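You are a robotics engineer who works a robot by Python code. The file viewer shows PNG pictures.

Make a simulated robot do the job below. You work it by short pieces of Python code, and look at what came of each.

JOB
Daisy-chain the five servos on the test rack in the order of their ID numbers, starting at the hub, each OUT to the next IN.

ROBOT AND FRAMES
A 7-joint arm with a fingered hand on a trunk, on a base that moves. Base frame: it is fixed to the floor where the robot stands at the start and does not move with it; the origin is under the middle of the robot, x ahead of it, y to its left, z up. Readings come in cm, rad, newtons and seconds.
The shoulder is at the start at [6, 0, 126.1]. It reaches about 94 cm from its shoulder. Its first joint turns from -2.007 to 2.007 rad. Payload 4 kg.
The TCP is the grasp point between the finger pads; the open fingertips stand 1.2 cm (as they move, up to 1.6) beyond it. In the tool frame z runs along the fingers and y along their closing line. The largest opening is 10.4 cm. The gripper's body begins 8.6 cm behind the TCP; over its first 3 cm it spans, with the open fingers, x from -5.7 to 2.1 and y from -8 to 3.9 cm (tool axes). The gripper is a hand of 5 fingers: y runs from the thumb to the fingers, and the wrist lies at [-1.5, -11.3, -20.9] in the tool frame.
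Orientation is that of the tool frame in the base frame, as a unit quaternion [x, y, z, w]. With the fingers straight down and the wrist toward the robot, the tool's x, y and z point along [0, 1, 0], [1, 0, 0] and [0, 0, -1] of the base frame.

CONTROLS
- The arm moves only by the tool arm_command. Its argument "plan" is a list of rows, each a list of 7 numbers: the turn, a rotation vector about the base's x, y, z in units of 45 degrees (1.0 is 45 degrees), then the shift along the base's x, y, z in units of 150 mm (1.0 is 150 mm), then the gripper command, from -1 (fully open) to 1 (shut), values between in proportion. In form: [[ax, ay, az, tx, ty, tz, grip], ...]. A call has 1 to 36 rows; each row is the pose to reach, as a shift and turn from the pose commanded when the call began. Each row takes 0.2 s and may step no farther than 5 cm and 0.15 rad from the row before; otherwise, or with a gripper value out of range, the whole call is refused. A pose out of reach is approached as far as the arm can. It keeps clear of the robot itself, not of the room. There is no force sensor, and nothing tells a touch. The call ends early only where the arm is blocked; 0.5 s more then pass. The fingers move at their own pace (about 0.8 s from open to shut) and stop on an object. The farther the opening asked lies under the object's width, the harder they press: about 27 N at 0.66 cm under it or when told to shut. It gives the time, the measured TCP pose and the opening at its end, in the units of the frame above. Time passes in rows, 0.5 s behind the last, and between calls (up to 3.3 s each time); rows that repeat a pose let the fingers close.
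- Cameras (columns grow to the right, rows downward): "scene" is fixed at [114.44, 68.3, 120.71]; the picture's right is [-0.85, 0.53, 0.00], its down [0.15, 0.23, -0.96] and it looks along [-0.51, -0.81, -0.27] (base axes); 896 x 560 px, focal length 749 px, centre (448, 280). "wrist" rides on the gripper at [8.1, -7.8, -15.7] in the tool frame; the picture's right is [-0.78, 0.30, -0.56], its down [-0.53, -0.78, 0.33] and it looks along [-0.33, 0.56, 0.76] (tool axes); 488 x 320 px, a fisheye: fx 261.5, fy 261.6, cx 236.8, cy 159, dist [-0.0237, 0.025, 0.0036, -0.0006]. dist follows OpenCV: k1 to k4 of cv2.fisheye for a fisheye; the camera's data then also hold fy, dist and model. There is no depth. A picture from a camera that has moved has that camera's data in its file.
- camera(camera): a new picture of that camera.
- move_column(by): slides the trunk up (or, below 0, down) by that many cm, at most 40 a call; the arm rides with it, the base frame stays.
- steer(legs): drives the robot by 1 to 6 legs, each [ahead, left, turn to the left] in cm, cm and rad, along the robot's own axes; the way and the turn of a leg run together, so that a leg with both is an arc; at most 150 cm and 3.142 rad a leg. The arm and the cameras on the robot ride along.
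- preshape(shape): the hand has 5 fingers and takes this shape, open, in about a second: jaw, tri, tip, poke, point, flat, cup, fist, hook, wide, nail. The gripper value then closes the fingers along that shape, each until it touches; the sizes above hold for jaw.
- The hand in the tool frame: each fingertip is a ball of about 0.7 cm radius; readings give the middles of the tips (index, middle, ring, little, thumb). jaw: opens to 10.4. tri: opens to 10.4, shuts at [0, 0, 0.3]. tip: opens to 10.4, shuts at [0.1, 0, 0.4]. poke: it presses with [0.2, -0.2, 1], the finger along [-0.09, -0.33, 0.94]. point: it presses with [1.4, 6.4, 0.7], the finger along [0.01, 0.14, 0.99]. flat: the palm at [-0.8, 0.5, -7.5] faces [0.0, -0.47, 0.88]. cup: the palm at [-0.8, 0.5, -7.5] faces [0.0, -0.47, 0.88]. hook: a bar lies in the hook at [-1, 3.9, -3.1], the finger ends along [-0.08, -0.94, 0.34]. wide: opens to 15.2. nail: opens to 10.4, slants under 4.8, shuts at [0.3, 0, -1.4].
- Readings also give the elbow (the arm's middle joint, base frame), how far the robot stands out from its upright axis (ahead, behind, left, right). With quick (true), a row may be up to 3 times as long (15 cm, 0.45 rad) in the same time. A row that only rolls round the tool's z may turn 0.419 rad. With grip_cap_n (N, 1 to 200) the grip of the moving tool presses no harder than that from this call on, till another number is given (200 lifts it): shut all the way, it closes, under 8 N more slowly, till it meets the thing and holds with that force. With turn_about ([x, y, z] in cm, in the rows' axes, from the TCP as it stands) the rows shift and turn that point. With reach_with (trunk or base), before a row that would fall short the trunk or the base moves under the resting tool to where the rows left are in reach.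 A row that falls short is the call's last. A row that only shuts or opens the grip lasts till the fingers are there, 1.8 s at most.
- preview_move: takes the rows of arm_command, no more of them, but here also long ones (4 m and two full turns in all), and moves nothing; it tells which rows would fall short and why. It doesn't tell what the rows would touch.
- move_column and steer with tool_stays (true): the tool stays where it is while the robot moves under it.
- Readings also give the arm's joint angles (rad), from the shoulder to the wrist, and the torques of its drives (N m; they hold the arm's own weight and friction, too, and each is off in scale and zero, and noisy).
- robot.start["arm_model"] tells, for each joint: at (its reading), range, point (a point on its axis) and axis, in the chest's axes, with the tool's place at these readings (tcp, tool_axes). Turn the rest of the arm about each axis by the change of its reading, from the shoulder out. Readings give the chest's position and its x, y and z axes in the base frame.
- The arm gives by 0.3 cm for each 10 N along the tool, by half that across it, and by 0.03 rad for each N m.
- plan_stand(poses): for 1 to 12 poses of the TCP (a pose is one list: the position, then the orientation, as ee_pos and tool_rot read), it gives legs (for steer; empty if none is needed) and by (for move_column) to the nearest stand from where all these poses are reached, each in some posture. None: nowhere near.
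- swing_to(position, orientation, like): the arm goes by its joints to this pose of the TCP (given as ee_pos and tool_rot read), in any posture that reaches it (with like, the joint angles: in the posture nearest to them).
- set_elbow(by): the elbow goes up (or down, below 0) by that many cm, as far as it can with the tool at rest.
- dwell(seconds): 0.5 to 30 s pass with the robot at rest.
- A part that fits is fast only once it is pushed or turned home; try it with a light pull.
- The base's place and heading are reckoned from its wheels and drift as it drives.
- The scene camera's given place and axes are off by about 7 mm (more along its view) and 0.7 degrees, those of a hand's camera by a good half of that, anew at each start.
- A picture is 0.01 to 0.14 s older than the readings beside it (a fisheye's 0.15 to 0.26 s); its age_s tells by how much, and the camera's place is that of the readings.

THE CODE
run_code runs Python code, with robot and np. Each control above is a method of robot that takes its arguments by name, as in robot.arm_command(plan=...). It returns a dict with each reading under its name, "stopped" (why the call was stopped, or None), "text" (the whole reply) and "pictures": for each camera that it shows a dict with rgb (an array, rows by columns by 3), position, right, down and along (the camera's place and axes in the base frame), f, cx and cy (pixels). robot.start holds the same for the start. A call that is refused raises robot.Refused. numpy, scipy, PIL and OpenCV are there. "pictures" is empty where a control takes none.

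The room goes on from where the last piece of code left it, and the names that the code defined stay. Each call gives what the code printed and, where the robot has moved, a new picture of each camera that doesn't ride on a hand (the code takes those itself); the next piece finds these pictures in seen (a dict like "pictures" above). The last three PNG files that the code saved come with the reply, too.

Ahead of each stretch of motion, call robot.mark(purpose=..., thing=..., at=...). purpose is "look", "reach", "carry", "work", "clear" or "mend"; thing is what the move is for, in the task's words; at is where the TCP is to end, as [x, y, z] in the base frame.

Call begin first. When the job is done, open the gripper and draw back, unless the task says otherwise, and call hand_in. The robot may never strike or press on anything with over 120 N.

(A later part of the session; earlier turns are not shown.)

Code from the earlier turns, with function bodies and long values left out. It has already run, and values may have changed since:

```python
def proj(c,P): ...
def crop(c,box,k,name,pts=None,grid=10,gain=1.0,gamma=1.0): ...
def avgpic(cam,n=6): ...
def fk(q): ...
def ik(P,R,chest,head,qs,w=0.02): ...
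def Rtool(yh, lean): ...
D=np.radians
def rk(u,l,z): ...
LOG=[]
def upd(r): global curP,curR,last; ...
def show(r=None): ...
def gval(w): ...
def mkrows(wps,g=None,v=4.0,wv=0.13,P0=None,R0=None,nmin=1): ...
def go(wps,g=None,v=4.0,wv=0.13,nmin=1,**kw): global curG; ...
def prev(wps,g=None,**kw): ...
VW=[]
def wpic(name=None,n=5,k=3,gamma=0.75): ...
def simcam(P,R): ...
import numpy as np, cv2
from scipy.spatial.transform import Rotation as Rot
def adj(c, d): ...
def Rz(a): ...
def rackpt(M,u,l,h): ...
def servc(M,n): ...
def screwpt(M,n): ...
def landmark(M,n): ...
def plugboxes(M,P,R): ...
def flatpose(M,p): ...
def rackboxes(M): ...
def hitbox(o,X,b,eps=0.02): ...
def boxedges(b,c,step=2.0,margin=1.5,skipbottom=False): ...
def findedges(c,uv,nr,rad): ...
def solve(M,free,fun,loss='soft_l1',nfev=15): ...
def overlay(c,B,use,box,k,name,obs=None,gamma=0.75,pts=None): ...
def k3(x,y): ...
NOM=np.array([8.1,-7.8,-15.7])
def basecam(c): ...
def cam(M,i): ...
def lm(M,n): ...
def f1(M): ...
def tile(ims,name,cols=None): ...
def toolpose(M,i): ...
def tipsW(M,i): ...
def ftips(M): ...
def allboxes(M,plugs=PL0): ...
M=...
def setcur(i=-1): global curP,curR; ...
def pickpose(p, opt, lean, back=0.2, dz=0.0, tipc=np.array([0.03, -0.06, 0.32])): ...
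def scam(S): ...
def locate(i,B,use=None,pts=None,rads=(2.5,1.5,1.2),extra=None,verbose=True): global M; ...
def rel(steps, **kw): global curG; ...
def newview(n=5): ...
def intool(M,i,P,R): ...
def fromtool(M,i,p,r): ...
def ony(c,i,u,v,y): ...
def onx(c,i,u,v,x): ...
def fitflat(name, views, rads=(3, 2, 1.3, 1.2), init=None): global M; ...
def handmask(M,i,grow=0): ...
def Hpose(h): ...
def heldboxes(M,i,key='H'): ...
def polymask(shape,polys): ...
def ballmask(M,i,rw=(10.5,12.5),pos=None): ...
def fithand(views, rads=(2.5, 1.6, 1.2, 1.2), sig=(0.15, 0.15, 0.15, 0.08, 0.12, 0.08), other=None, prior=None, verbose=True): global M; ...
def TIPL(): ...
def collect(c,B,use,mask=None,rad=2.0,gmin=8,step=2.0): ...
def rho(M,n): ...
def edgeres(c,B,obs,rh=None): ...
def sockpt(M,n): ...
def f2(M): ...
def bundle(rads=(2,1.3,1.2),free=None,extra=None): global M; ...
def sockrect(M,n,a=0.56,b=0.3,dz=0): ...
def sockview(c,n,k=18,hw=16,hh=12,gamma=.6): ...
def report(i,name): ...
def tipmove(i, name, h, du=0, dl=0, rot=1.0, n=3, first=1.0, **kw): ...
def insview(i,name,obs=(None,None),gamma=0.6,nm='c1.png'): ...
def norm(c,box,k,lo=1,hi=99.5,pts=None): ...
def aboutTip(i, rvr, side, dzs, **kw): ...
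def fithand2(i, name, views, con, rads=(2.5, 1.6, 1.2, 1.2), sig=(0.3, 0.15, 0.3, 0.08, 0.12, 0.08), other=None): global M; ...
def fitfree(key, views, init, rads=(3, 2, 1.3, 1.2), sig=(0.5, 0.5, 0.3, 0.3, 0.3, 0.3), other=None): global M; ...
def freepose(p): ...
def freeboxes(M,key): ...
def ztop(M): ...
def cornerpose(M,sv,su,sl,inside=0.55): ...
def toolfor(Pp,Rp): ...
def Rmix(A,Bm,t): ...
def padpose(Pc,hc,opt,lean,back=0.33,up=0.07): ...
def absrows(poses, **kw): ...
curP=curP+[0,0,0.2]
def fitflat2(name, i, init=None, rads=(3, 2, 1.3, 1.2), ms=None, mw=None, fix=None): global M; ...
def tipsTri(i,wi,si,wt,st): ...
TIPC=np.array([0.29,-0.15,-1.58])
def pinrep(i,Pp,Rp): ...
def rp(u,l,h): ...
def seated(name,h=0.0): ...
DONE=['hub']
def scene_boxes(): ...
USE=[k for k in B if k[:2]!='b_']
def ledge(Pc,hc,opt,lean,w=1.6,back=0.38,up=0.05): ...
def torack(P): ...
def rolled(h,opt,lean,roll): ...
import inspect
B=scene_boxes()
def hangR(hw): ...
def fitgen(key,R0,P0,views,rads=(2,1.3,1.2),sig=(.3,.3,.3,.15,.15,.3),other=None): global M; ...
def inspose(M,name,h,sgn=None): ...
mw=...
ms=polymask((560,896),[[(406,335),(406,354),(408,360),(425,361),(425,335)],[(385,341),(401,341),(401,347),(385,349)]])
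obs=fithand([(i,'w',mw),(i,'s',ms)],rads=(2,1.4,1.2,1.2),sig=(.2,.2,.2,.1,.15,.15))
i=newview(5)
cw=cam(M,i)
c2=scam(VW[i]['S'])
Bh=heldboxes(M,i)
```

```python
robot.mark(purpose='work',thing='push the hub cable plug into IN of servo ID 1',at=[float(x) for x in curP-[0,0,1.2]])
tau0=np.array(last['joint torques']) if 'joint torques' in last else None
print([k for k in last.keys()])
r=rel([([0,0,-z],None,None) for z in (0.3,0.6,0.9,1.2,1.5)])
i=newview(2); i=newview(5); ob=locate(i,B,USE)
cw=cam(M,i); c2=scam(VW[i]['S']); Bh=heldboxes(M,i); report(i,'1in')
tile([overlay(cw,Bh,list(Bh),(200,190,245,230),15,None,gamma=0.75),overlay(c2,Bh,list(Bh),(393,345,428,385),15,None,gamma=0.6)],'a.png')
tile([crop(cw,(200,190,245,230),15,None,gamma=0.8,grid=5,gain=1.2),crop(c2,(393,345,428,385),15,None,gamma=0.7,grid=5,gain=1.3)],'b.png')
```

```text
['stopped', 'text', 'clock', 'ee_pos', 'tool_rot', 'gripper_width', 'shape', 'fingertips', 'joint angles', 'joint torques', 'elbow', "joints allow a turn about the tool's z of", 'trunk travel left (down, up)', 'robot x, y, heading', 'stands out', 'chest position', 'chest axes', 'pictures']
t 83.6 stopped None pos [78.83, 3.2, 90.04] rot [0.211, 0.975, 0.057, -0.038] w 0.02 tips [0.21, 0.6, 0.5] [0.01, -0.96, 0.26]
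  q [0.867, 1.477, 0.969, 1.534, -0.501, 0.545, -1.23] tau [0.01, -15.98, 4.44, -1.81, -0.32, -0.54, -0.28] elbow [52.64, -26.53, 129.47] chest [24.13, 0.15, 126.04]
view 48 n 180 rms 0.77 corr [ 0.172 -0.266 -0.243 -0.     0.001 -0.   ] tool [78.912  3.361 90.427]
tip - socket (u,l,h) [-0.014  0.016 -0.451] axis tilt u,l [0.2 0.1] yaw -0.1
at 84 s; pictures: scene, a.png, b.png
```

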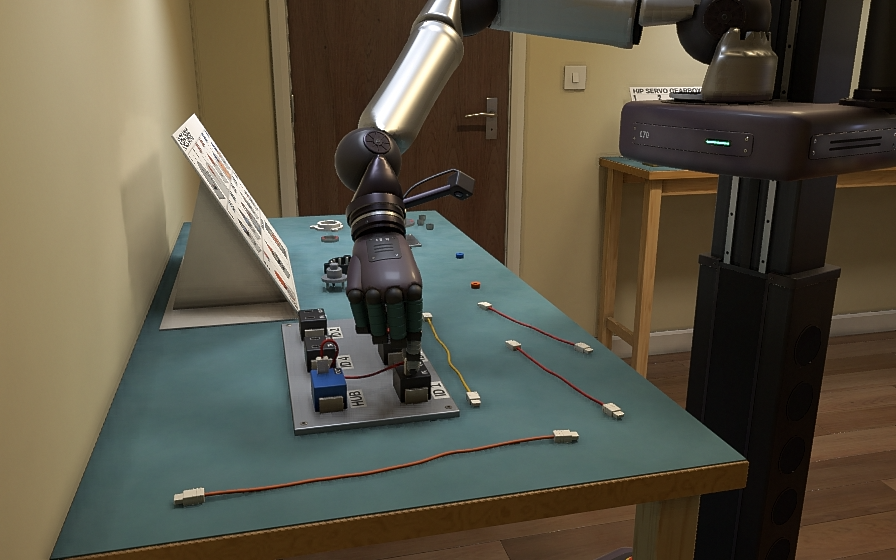

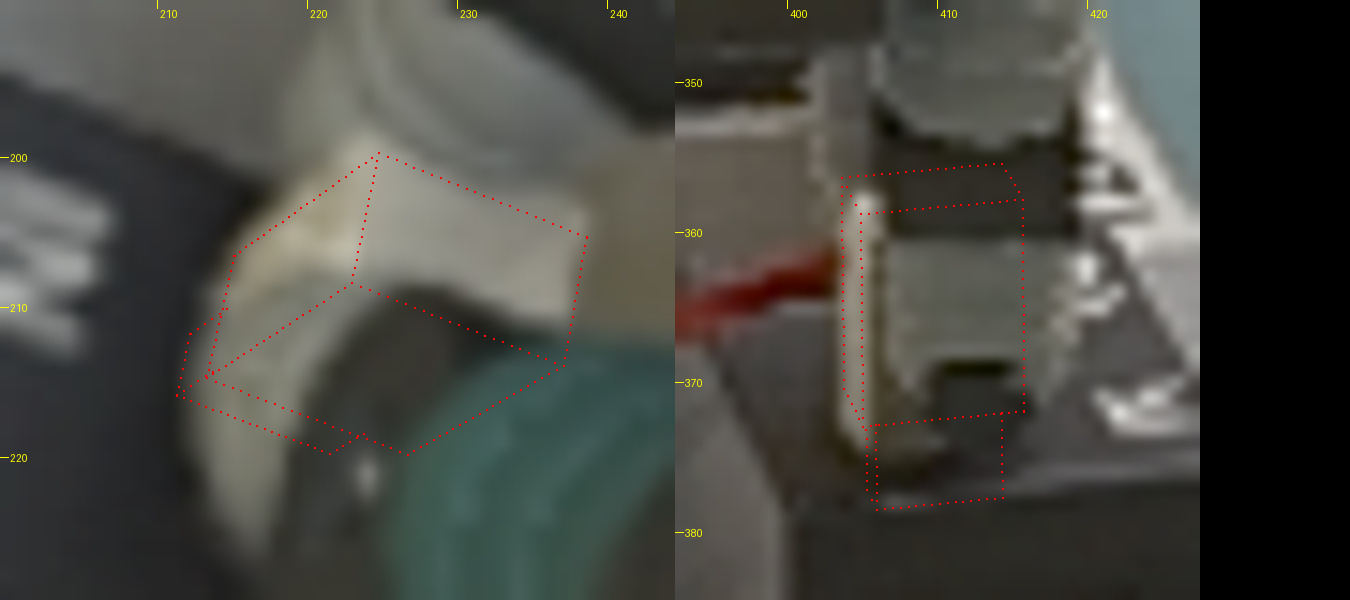

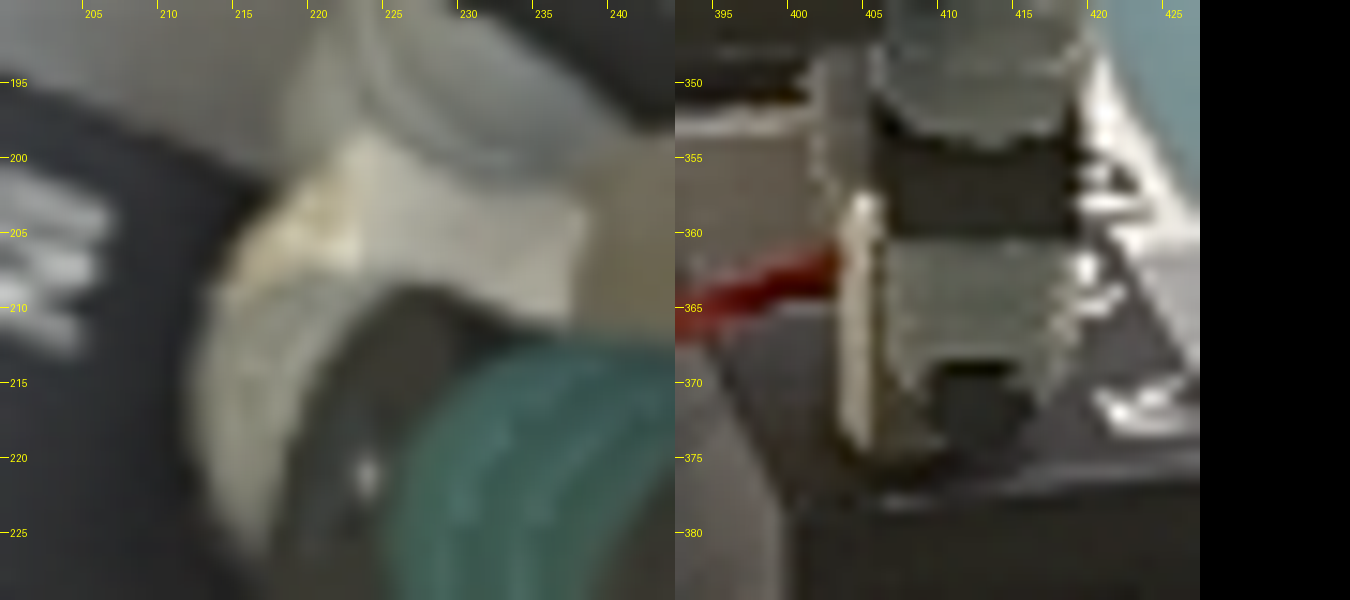

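```python
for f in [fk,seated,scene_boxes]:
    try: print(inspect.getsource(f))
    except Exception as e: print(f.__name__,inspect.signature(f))
def force(r0,r1):
    q=np.array(r1['joint angles']); am=robot.start['arm_model']
    P0=fk(q)[0]; J=np.array([(fk(q+np.eye(7)[k]*1e-4)[0]-P0)/1e-4 for k in range(7)])/100
    dt=np.array(r1['joint torques'])-np.array(r0['joint torques'])
    return -np.linalg.lstsq(J,dt,rcond=None)[0], -(J[:,2]@dt)/(J[:,2]@J[:,2])
print(force(LOG[-2],LOG[-1]))
Bs=seated(M,'1in'); print(type(Bs))
```

```text
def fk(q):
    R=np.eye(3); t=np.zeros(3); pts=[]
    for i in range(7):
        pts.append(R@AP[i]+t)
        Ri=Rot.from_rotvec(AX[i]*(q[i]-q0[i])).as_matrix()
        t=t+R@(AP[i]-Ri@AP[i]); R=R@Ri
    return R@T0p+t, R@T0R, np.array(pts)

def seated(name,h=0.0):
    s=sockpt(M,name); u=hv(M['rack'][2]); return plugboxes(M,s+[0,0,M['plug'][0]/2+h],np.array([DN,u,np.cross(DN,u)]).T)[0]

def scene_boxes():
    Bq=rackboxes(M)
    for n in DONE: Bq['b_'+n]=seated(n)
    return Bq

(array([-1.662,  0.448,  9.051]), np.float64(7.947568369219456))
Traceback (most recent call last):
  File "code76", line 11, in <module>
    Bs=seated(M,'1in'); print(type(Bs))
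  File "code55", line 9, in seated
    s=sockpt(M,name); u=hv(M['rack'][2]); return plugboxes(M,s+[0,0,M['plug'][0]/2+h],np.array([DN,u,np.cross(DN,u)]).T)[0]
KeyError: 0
at 84 s; pictures: none, as the robot has not moved
```

```python
Bs={'a':seated('1in'),'h':seated('hub')}
tile([overlay(c2,Bs,list(Bs),(393,345,428,385),15,None,gamma=0.6),overlay(c2,Bs,list(Bs),(305,345,340,385),15,None,gamma=0.6)],'a.png')
print(torack(tipsW(M,i)[0]),torack(tipsW(M,i)[1]), ztop(M)-M['z0'][0])
print(torack(curP+curR@VW[i]['tips'][0]))
```

```text
[-4.376 12.594  4.905] [-4.34  11.005  4.975] 3.5685423876283693
[-4.404 12.415  4.518]
at 84 s; pictures: a.png
```

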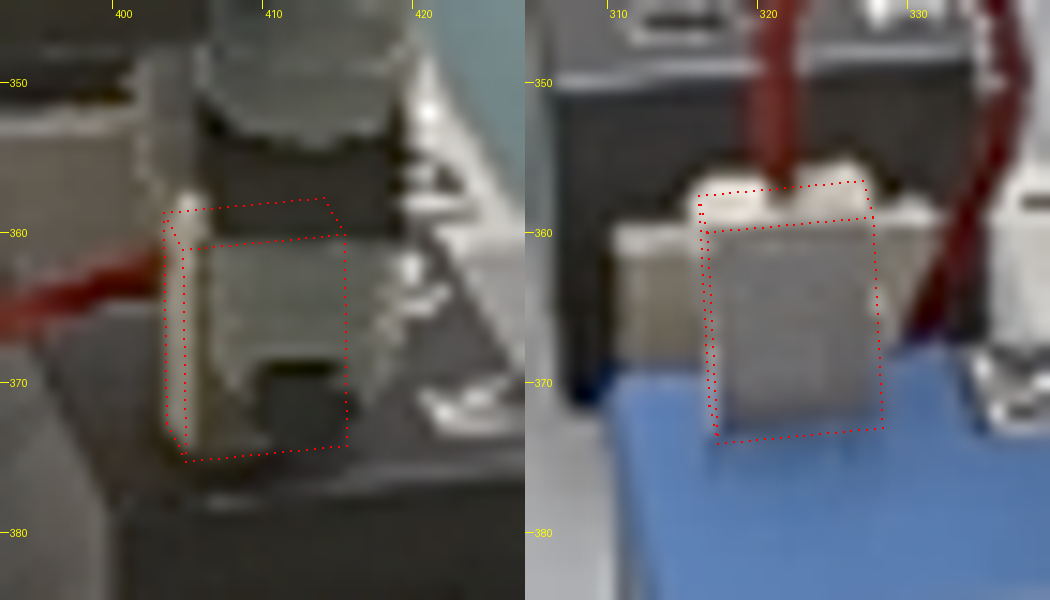

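```python
r0=LOG[-2]
r=rel([([0,0,-z],None,None) for z in (0.18,0.35)])
print(force(r0,LOG[-1]))
S=avgpic('scene',5); c3=scam(S)
tile([overlay(c2,Bs,list(Bs),(393,345,428,385),15,None,gamma=0.6),overlay(c3,Bs,list(Bs),(393,345,428,385),15,None,gamma=0.6)],'a.png')
```

```text
t 84.2 stopped None pos [78.82, 3.22, 89.99] rot [0.211, 0.975, 0.057, -0.038] w 0.02 tips [0.03, 0.6, 0.52] [0.01, -0.96, 0.26]
  q [0.864, 1.478, 0.969, 1.532, -0.501, 0.541, -1.23] tau [-1.59, -13.81, 2.38, -1.33, -0.62, -0.74, -0.25] elbow [52.69, -26.64, 129.06] chest [23.96, 0.11, 126.08]
(array([-2.907, -2.183, 16.255]), np.float64(13.855126393622328))
at 84 s; pictures: scene, a.png
```

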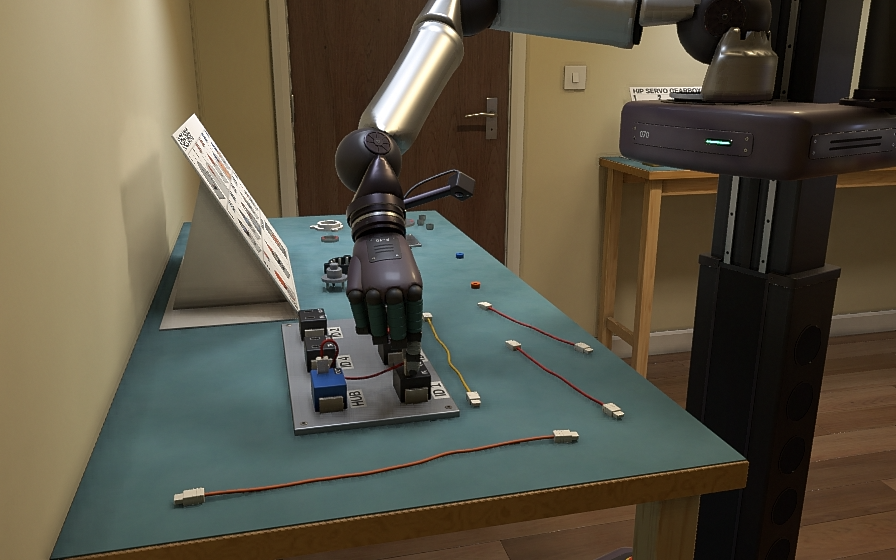

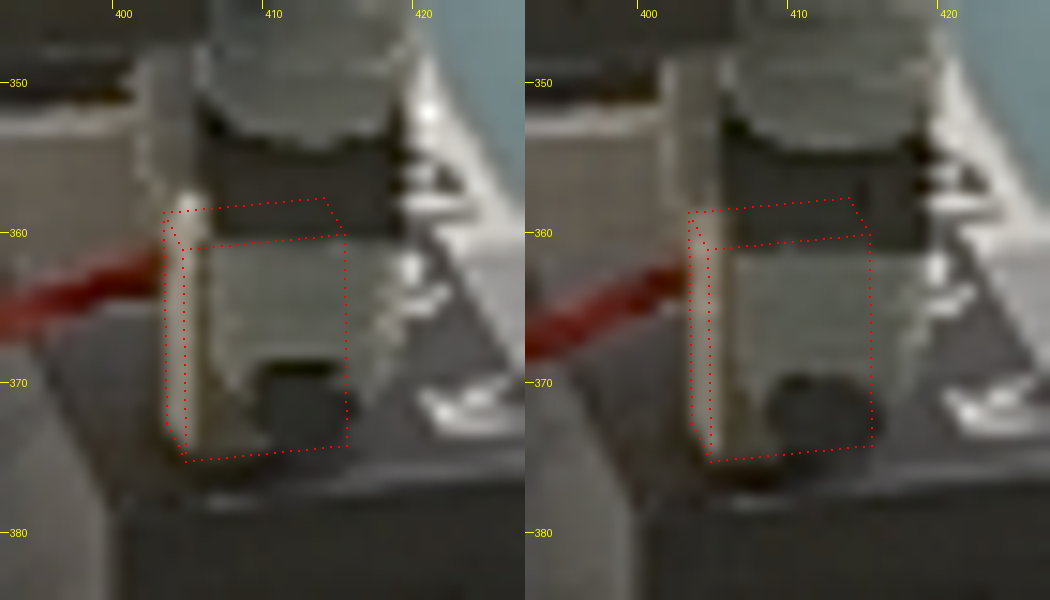

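```python
DONE.append('1in')
for k,r_ in enumerate(LOG[:26]):
    R_=Rot.from_quat(r_['tool_rot']).as_matrix(); t=np.array(r_['fingertips'])[[0,4]]; W=np.array(r_['ee_pos'])+t@R_.T
    print(k,r_['clock'],r_['shape'],'w',r_['gripper_width'],'h',(W[:,2]-M['z0'][0]).round(2),'lean',np.degrees(np.arccos(-R_[2,2])).round(0),'tau',r_['joint torques'][1:4])
ims=[crop(VW[k],(190,150,290,250),4,None,gamma=0.8,grid=0) for k in (4,5,6,8,9,10,19,21)]
tile(ims,'a.png',cols=4)
```

```text
0 3.1 tip w 10.39 h [32.32 32.4 ] lean 0.0 tau [-10.36, 1.13, -6.34]
1 6.0 tip w 5.0 h [12.57 12.68] lean 12.0 tau [-16.64, 4.85, -2.5]
2 7.5 tip w 3.75 h [10.15 10.21] lean 26.0 tau [-18.09, 4.46, -3.01]
3 9.3 tip w 3.75 h [5.09 5.16] lean 40.0 tau [-21.65, 3.82, -3.99]
4 10.7 tip w 2.28 h [0.9  1.14] lean 40.0 tau [-20.83, 2.44, -4.09]
5 11.7 tip w 0.75 h [0.96 1.01] lean 40.0 tau [-19.37, 1.78, -3.21]
6 12.9 tip w 0.31 h [2.73 2.73] lean 40.0 tau [-22.17, 3.58, -4.53]
7 13.8 nail w 9.52 h [2.46 2.64] lean 40.0 tau [-22.79, 3.72, -4.22]
8 15.9 nail w 2.25 h [4.11 4.13] lean 40.0 tau [-22.56, 3.48, -4.04]
9 17.3 nail w 2.38 h [0.59 0.63] lean 31.0 tau [-19.66, 0.98, -3.19]
10 18.3 nail w 0.9 h [0.58 0.66] lean 31.0 tau [-19.15, 2.55, -2.92]
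11 19.7 nail w 0.68 h [3.46 3.6 ] lean 31.0 tau [-21.41, 3.8, -3.83]
12 25.5 nail w 0.66 h [6.3  6.35] lean 61.0 tau [-19.67, -8.31, 0.62]
13 26.9 nail w 0.66 h [5.72 5.81] lean 60.0 tau [-19.25, -8.04, 0.64]
14 28.3 nail w 0.66 h [5.41 5.49] lean 54.0 tau [-18.23, -7.43, 0.43]
15 29.5 nail w 0.66 h [5.01 5.15] lean 61.0 tau [-19.06, -7.51, 0.83]
16 30.2 nail w 0.65 h [4.93 4.94] lean 61.0 tau [-19.92, -7.7, 1.24]
17 30.8 nail w 0.64 h [4.97 4.99] lean 61.0 tau [-19.78, -8.1, 0.6]
18 31.8 nail w 0.55 h [4.99 5.08] lean 61.0 tau [-18.59, -7.12, 0.61]
19 37.2 nail w 0.49 h [5.76 5.91] lean 33.0 tau [-21.72, 6.98, -1.77]
20 39.9 nail w 1.72 h [3.87 3.95] lean 44.0 tau [-21.21, 5.9, -1.47]
21 41.2 nail w 0.93 h [3.92 4.12] lean 44.0 tau [-20.26, 5.95, -1.28]
22 42.2 nail w 0.6 h [5.15 5.33] lean 44.0 tau [-22.0, 6.58, -1.86]
23 47.1 nail w 0.53 h [5.9  6.02] lean 64.0 tau [-18.91, -8.01, 1.19]
24 48.1 nail w 0.53 h [5.33 5.44] lean 63.0 tau [-18.2, -8.25, 0.93]
25 49.4 nail w 0.55 h [4.8  4.93] lean 63.0 tau [-16.63, -5.26, 0.43]
at 84 s; pictures: a.png
```

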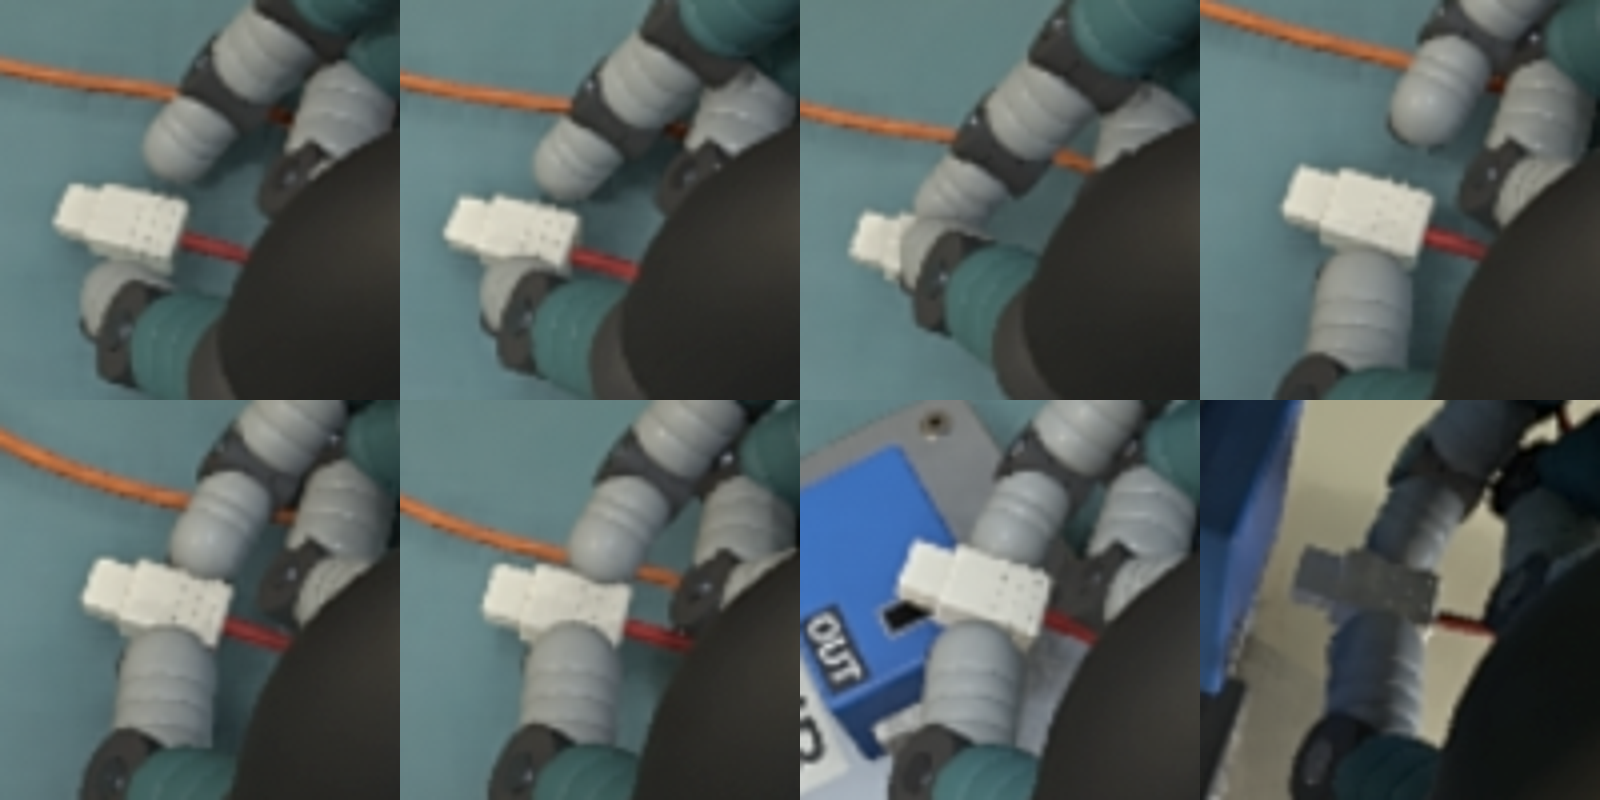

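```python
ob=fitflat('On',[(c3,None)]); ob=fitflat('Of',[(c3,None)])
Pp,Rp=pickpose(M['pOn'],'A',D(50),back=0.3,dz=0,tipc=TIPC)
print(Pp,Rp.round(2),'cam',Pp+Rp@NOM)
P_up=curP+[0,0,7]
Rmid=Rtool(D(-15),D(-15)); Pmid=np.array([76,11,99])
Rpre=Rtool(M['pOn'][2]+np.pi/2,D(-35)); Ppre=Pp+[0,0,7]
prev([(curP+[0,0,4],curR),(Pmid,Rmid),(Ppre,Rpre),(Pp,Rp)])
q=np.array(last['joint angles']); ch=np.array(last['chest position'])
for P_,R_ in [(Pmid,Rmid),(Ppre,Rpre),(Pp,Rp)]:
    q,e=ik(P_,R_,ch,0,q); print(q.round(2),round(e,2),(fk(q)[2][[3,5]]+ch).round(0))
```

```text
On [70.247 17.87   2.654] 152.1 sd [0.014 0.013 0.017] n 58 rms 0.74
Of [103.678   9.493  -0.242] -13.9 sd [0.019 0.012 0.015] n 69 rms 0.71
[69.208 18.251 84.991] [[ 0.57 -0.47 -0.68]
 [-0.3  -0.88  0.36]
 [-0.77  0.   -0.64]] cam [88.088 17.068 88.878]
29 would fall short: row 27, 28, 29 (row 27: joint 6, 7 at its end (1 is at the shoulder); short by 0.2 cm and 0.541 rad; another posture of the arm reaches the last pose; with reach_with the robot looks for a place from which the rows are in reach)
fingertips at the last pose, as now bent (base frame): [[68.8, 17.9, 84.0], [72.9, 16.6, 88.9], [72.5, 17.1, 90.5], [72.3, 17.3, 91.8], [69.6, 19.3, 84.2]]
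[ 0.29  1.11  0.96  1.9   1.23 -1.26 -1.29] 0.0 [[ 60.  -9. 142.]
 [ 66.  18. 120.]]
[ 0.06  1.6   1.06  1.02  2.21 -1.9  -0.4 ] 0.0 [[ 65.  -2. 125.]
 [ 84.  23. 110.]]
[-0.1   1.81  0.92  0.58  2.34 -2.01 -0.78] 0.0 [[ 64.   4. 118.]
 [ 88.  21. 100.]]
at 84 s; pictures: scene
```

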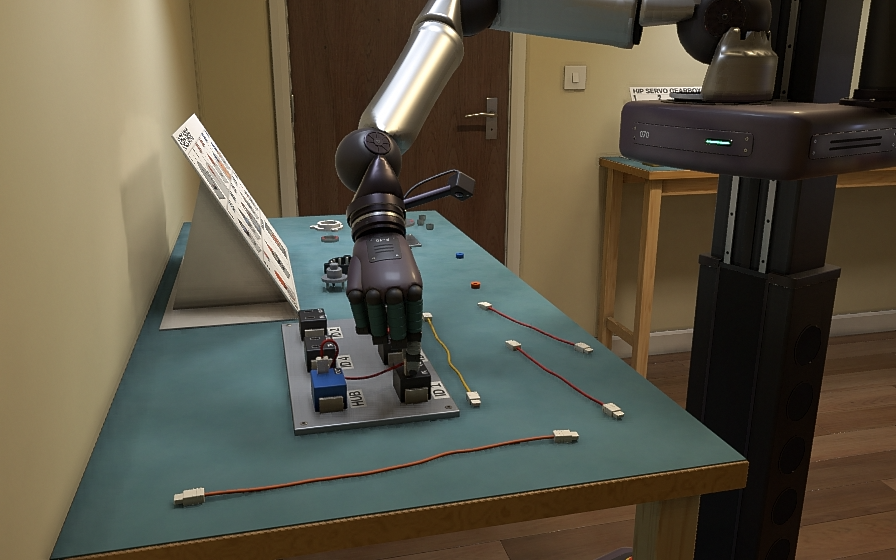

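```python
robot.mark(purpose='clear',thing='hub cable plug seated in IN of servo ID 1',at=[float(x) for x in curP+[0,0,4]])
r=rel([([0,0,0.55],None,None),([0,0,0.65],None,gval(1.6)),([0,0,0.7],None,gval(2.6)),([0,0,1.6],None,None),([0,0,3.6],None,None)],grip_cap_n=25)
pOn=M['pOn'].copy(); pOn[2]=D(158)
Pp,Rp=pickpose(pOn,'B',D(29),back=0.3,dz=0,tipc=TIPC)
Ppre=Pp+[0,0,5.5]
robot.mark(purpose='reach',thing='near plug of the orange cable',at=[float(x) for x in Pp])
r=go([(0.5*(curP+Ppre)+[0,0,2.5],Rmix(curR,Rp,.5)),(Ppre,Rp)],g=gval(6))
r=robot.preshape(shape='nail'); upd(r); curG=-1.0
i=newview(2); i=newview(5); B=scene_boxes()
fitflat2('On',i)
cw=cam(M,i); c2=scam(VW[i]['S'])
Bs={'a':seated('1in'),'h':seated('hub')}
tile([overlay(c2,Bs,list(Bs),(393,345,428,385),15,None,gamma=0.6),overlay(c2,Bs,list(Bs),(305,345,340,385),15,None,gamma=0.6)],'a.png')
crop(cw,(0,0,488,320),2,'b.png',gamma=0.85,grid=0)
```

```text
t 86.1 stopped None pos [78.81, 3.25, 92.97] rot [0.212, 0.975, 0.055, -0.038] w 2.84 tips [-0.06, 2.02, 0.44] [0.03, -2.04, 0.24]
  q [0.88, 1.41, 0.991, 1.574, -0.48, 0.56, -1.201] tau [-0.75, -18.32, 8.54, -1.25, 0.6, -0.14, 0.03] elbow [52.05, -26.73, 131.69] chest [24.22, 0.04, 126.02]
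t 87.8 stopped None pos [70.07, 18.08, 89.81] rot [0.184, 0.95, 0.049, -0.249] w 5.86 tips [0.09, 3.74, 0.4] [-0.03, -3.8, 0.37]
  q [0.572, 1.494, 0.915, 1.548, -0.344, 0.646, -0.942] tau [-0.31, -17.38, 7.68, -0.6, 0.64, 0.08, -0.09] elbow [59.45, -19.1, 128.98] chest [24.27, 0.17, 126.06]
  rows 5 err [-0.04 -0.01  0.05] [0.22 0.33 0.06]
On [70.254 17.884  2.685] 153.8 n 138 rms 0.55 corr [ 0.008 -0.016  0.09 ]
at 89 s; pictures: scene, f.png, a.png, b.png
```

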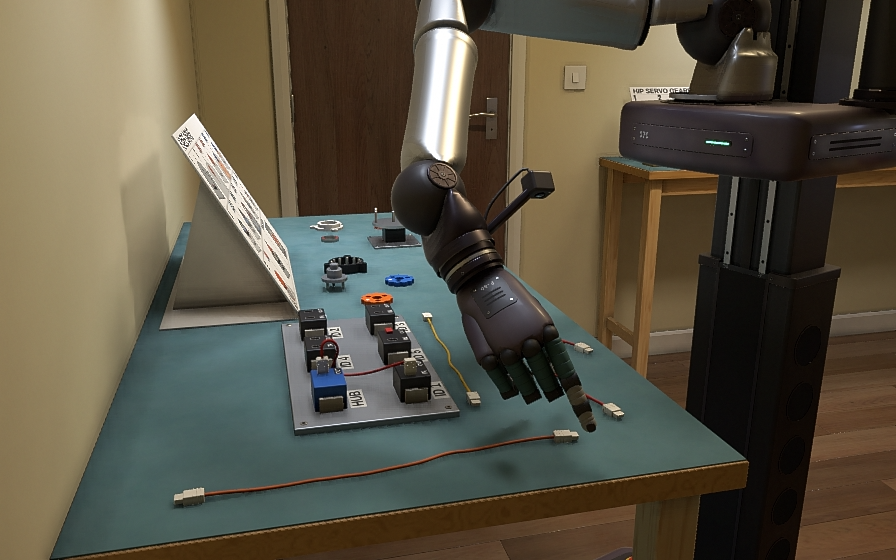

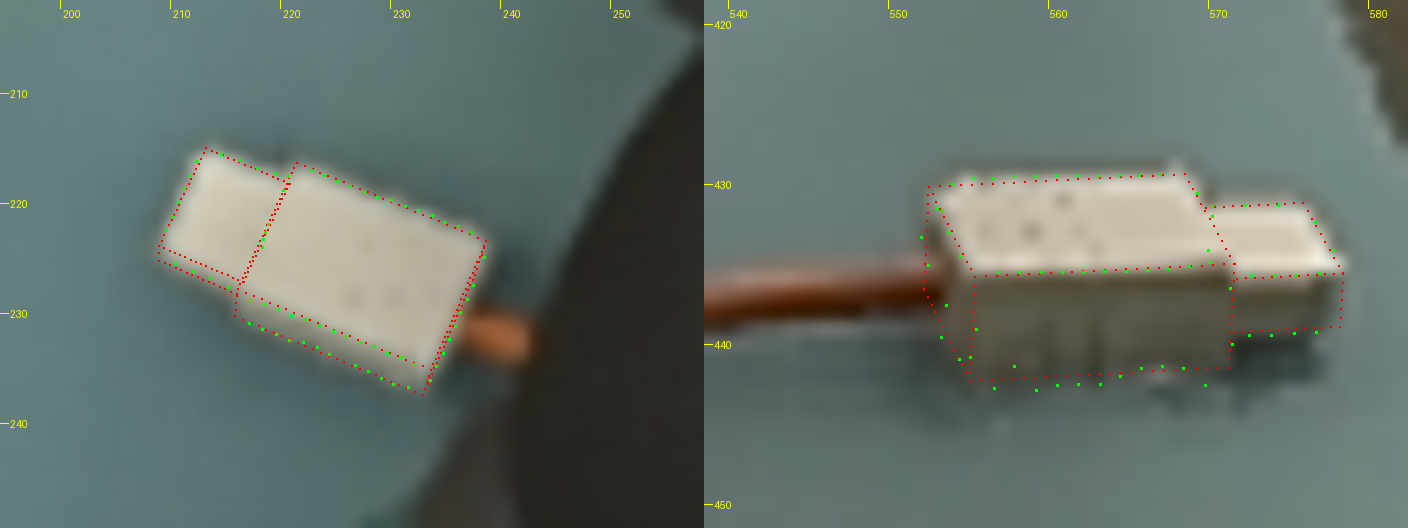

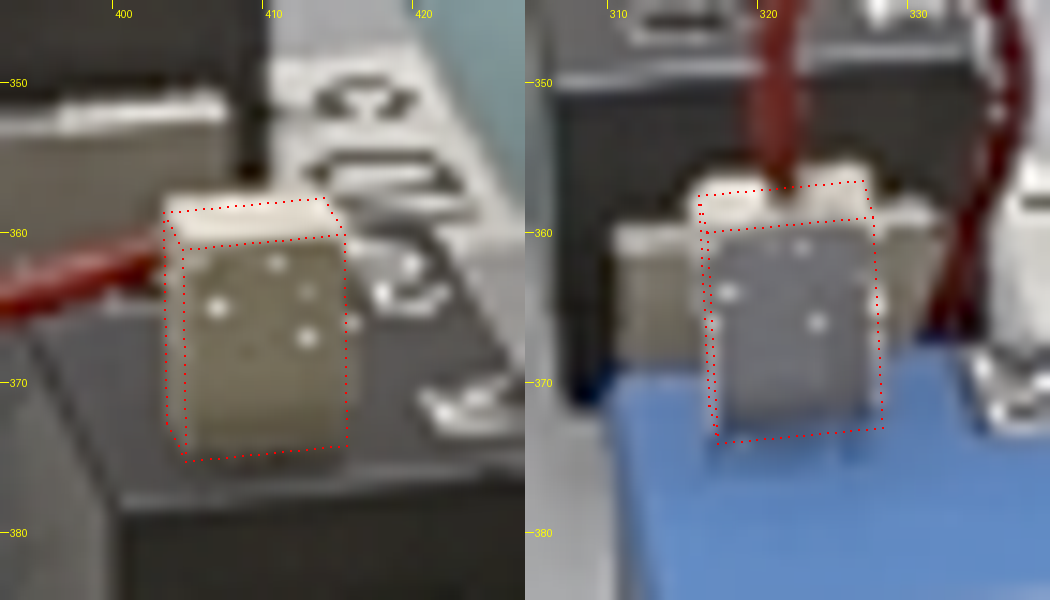

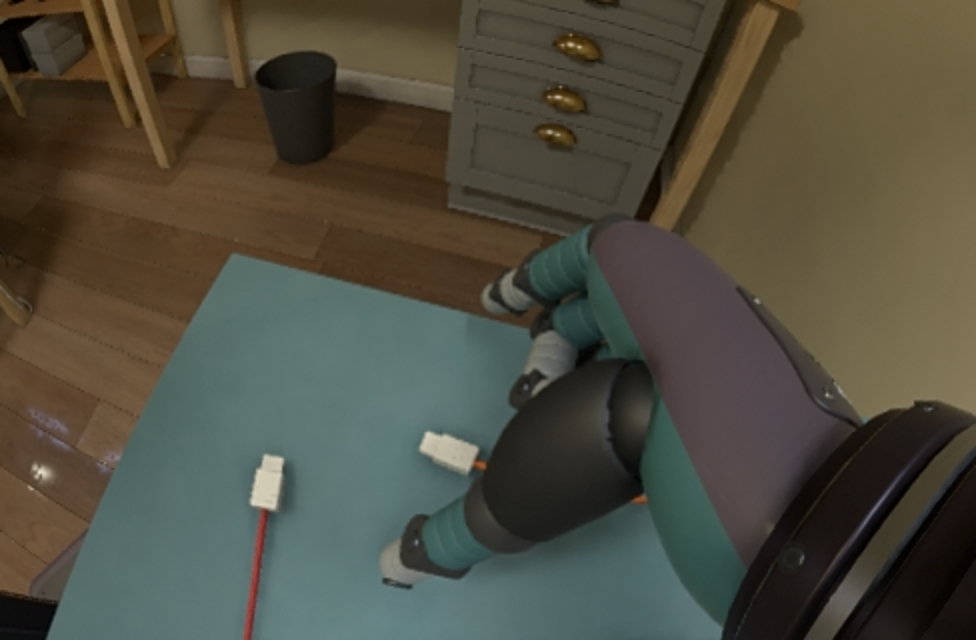

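```python
setcur(i)
Pp,Rp=pickpose(M['pOn'],'B',D(28),back=0.33,dz=-0.2,tipc=TIPC)
r=go([(Pp+[0,0,2.5],Rp,1.2),(Pp+[0,0,0.7],Rp,1.0),(Pp,Rp,0.4)],g=gval(2.3))
r0=LOG[-2]; print(force(r0,LOG[-1]))
r=rel([([0,0,0],None,1.0)],grip_cap_n=5); print(force(r0,LOG[-1]))
i=newview(2); i=newview(5)
cw=cam(M,i); c2=scam(VW[i]['S'])
HR0=Rtool(0,D(28)).T@Rz(np.pi/2); M['H']=np.r_[TIPC+HR0@[0.33,0,-0.55],0,0,0]
Bf=dict(zip(('bF','nF'),plugboxes(M,*flatpose(M,M['pOn']))))
print('tips',tipsW(M,i)-[0,0,M['z0'][0]])
tile([overlay(cw,Bf,list(Bf),(205,165,275,225),10,None,gamma=0.85),overlay(c2,Bf,list(Bf),(535,405,600,460),10.5,None,gamma=0.7)],'a.png')
```

```text
t 90.7 stopped None pos [70.39, 18.06, 84.13] rot [0.222, 0.945, 0.052, -0.234] w 2.0 tips [0.35, 1.15, -1.72] [0.31, -1.37, -1.78]
  q [0.559, 1.599, 0.857, 1.506, -0.367, 0.522, -0.965] tau [-1.06, -16.5, 5.96, -0.43, 0.17, -0.23, -0.12] elbow [59.77, -18.49, 125.32] chest [24.24, 0.14, 126.05]
  rows 7 err [ 0.21 -0.03  0.08] [-0.4  -0.09 -0.2 ]
(array([-0.047, -2.019,  6.075]), np.float64(5.107174745738275))
t 91.5 stopped None pos [70.23, 18.17, 84.16] rot [0.222, 0.945, 0.054, -0.233] w 1.31 tips [0.38, 1.14, -1.43] [0.31, -1.47, -1.75]
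  q [0.559, 1.597, 0.859, 1.506, -0.365, 0.522, -0.967] tau [-0.5, -16.26, 4.87, 0.22, -0.01, -0.21, -0.15] elbow [59.88, -18.61, 125.09] chest [24.24, 0.16, 126.06]
(array([ 1.605, -0.245,  6.311]), np.float64(7.112431264596086))
tips [[71.105 19.063  0.563]
 [70.135 16.631  0.815]]
at 92 s; pictures: scene, a.png
```

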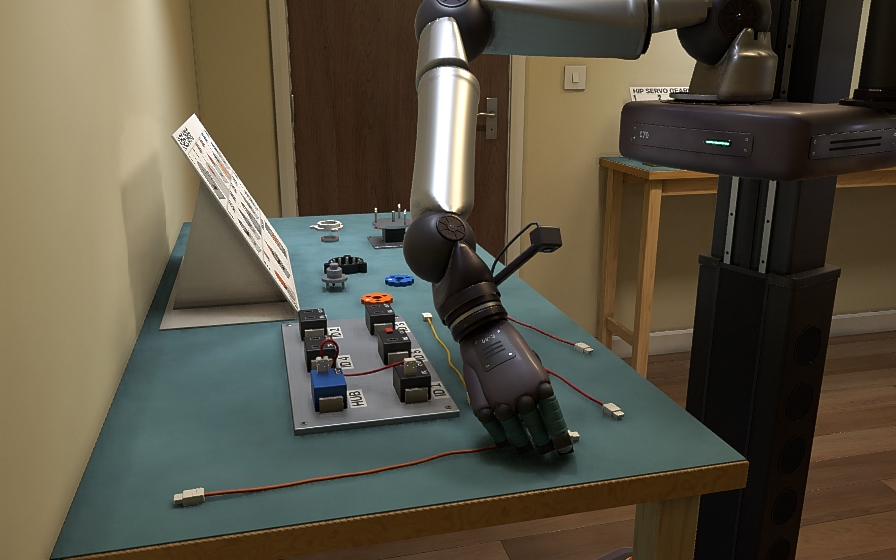

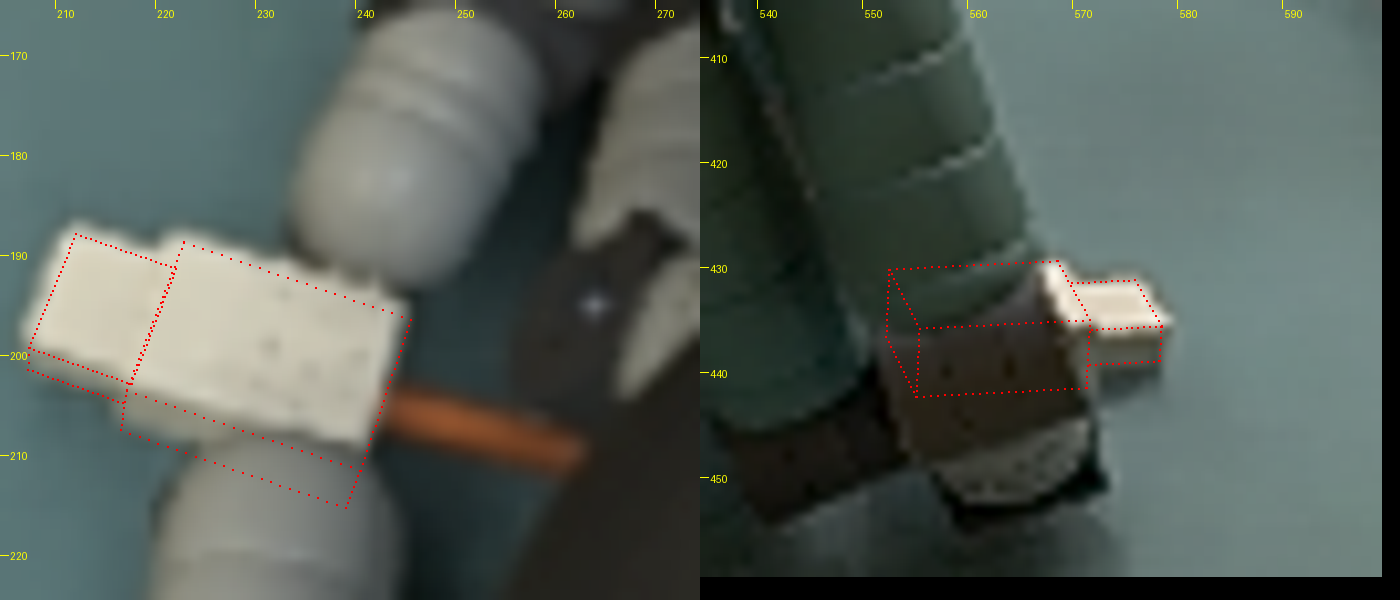

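```python
r=rel([([0,0,0],None,1.0)]*2,grip_cap_n=25); print(force(r0,LOG[-1]))
i1=newview(2); i1=newview(4)
robot.mark(purpose='carry',thing='near plug of the orange cable to OUT of servo ID 1',at=[78.2,0.7,90.0])
r=rel([([0,0,z],None,None) for z in (0.6,1.4,2.2,3.0)])
i=newview(2); i=newview(5)
cw=cam(M,i); c2=scam(VW[i]['S'])
Bh=heldboxes(M,i)
tile([crop(VW[i1],(205,165,275,225),9,None,gamma=0.85),overlay(cw,Bh,list(Bh),(205,165,275,225),9,None,gamma=0.85),crop(scam(VW[i1]['S']),(535,405,600,460),9.6,None,gamma=0.7),overlay(c2,Bh,list(Bh),(535,380,600,435),9.6,None,gamma=0.7)],'a.png',cols=2)
```

```text
t 92.5 stopped None pos [70.19, 18.12, 84.37] rot [0.221, 0.946, 0.056, -0.232] w 0.83 tips [0.37, 1.01, -1.43] [0.37, -1.33, -1.58]
  q [0.56, 1.599, 0.86, 1.508, -0.365, 0.522, -0.969] tau [0.21, -15.87, 3.92, -0.45, -0.4, -0.17, -0.2] elbow [59.53, -18.43, 124.95] chest [24.06, 0.1, 126.07]
(array([1.333, 0.917, 8.439]), np.float64(9.620432165086324))
t 93.9 stopped None pos [70.29, 18.05, 87.08] rot [0.221, 0.945, 0.054, -0.235] w 0.71 tips [0.52, 0.95, -1.48] [0.32, -1.34, -1.52]
  q [0.583, 1.557, 0.89, 1.552, -0.4, 0.536, -0.909] tau [0.05, -18.41, 7.78, 0.3, 0.57, -0.08, 0.01] elbow [59.33, -19.12, 127.0] chest [24.31, 0.12, 126.42]
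at 94 s; pictures: scene, a.png
```

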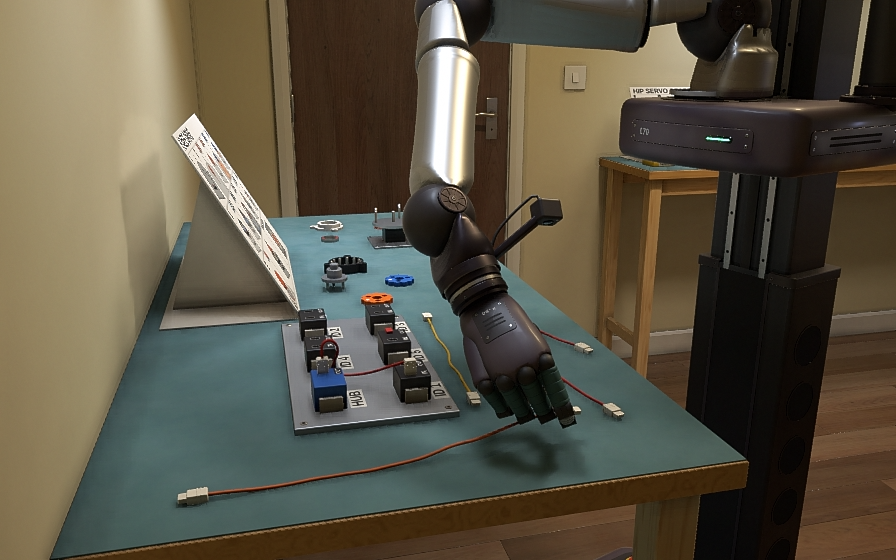

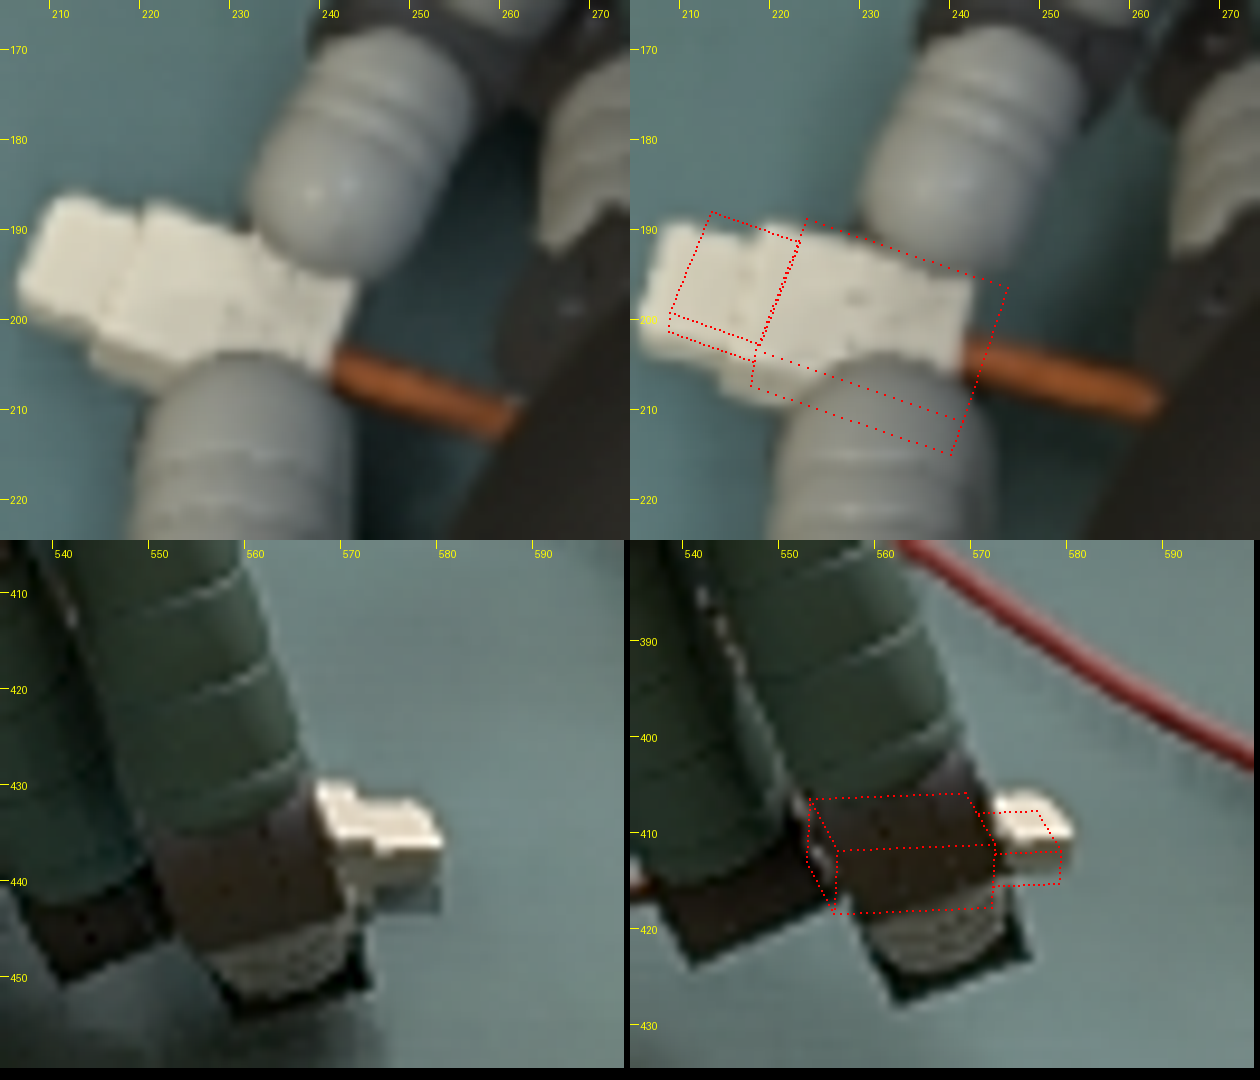

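```python
ob=locate(i,B,USE)
ms=polymask((560,896),[[(540,380),(572.5,400),(573.5,415),(577,425),(540,430)]])
M['H']=np.r_[TIPC+HR0@[0.55,0,-0.5],0,0,0]
obs=fithand([(i,'w',handmask(M,i,0)),(i,'s',ms)],rads=(3,2,1.3,1.2),sig=(.2,.2,.2,.1,.15,.15))
p_,r_=Hpose(M['H']); print('pinch in plug frame',r_.T@(TIPC-p_), 'tips',(VW[i]['tips'][[0,4]]-p_)@r_)
cw=cam(M,i);Bh=heldboxes(M,i)
tile([overlay(cw,Bh,list(Bh),(200,165,275,225),8,None,gamma=0.85,obs=obs[0]),overlay(c2,Bh,list(Bh),(550,390,600,430),12,None,gamma=0.7,obs=obs[1])]+[crop(VW[k],(200,165,275,225),8,None,gamma=0.7) for k in (11,19,21,32)],'a.png',cols=2)
```

```text
view 56 n 6 rms 0.0 corr [0. 0. 0. 0. 0. 0.] tool [70.253 18.102 87.04 ]
H [ 0.59  -0.27  -0.968] [ 3.4 -4.9 -2.5] sd [0.017 0.02  0.036] [1.  1.8 1. ] n 81 rms 0.75 tip [ 1.868 -0.373 -0.143]
pinch in plug frame [-0.59  -0.07   0.354] tips [[-0.418 -1.182  0.426]
 [-0.452  1.112  0.286]]
at 94 s; pictures: a.png
```

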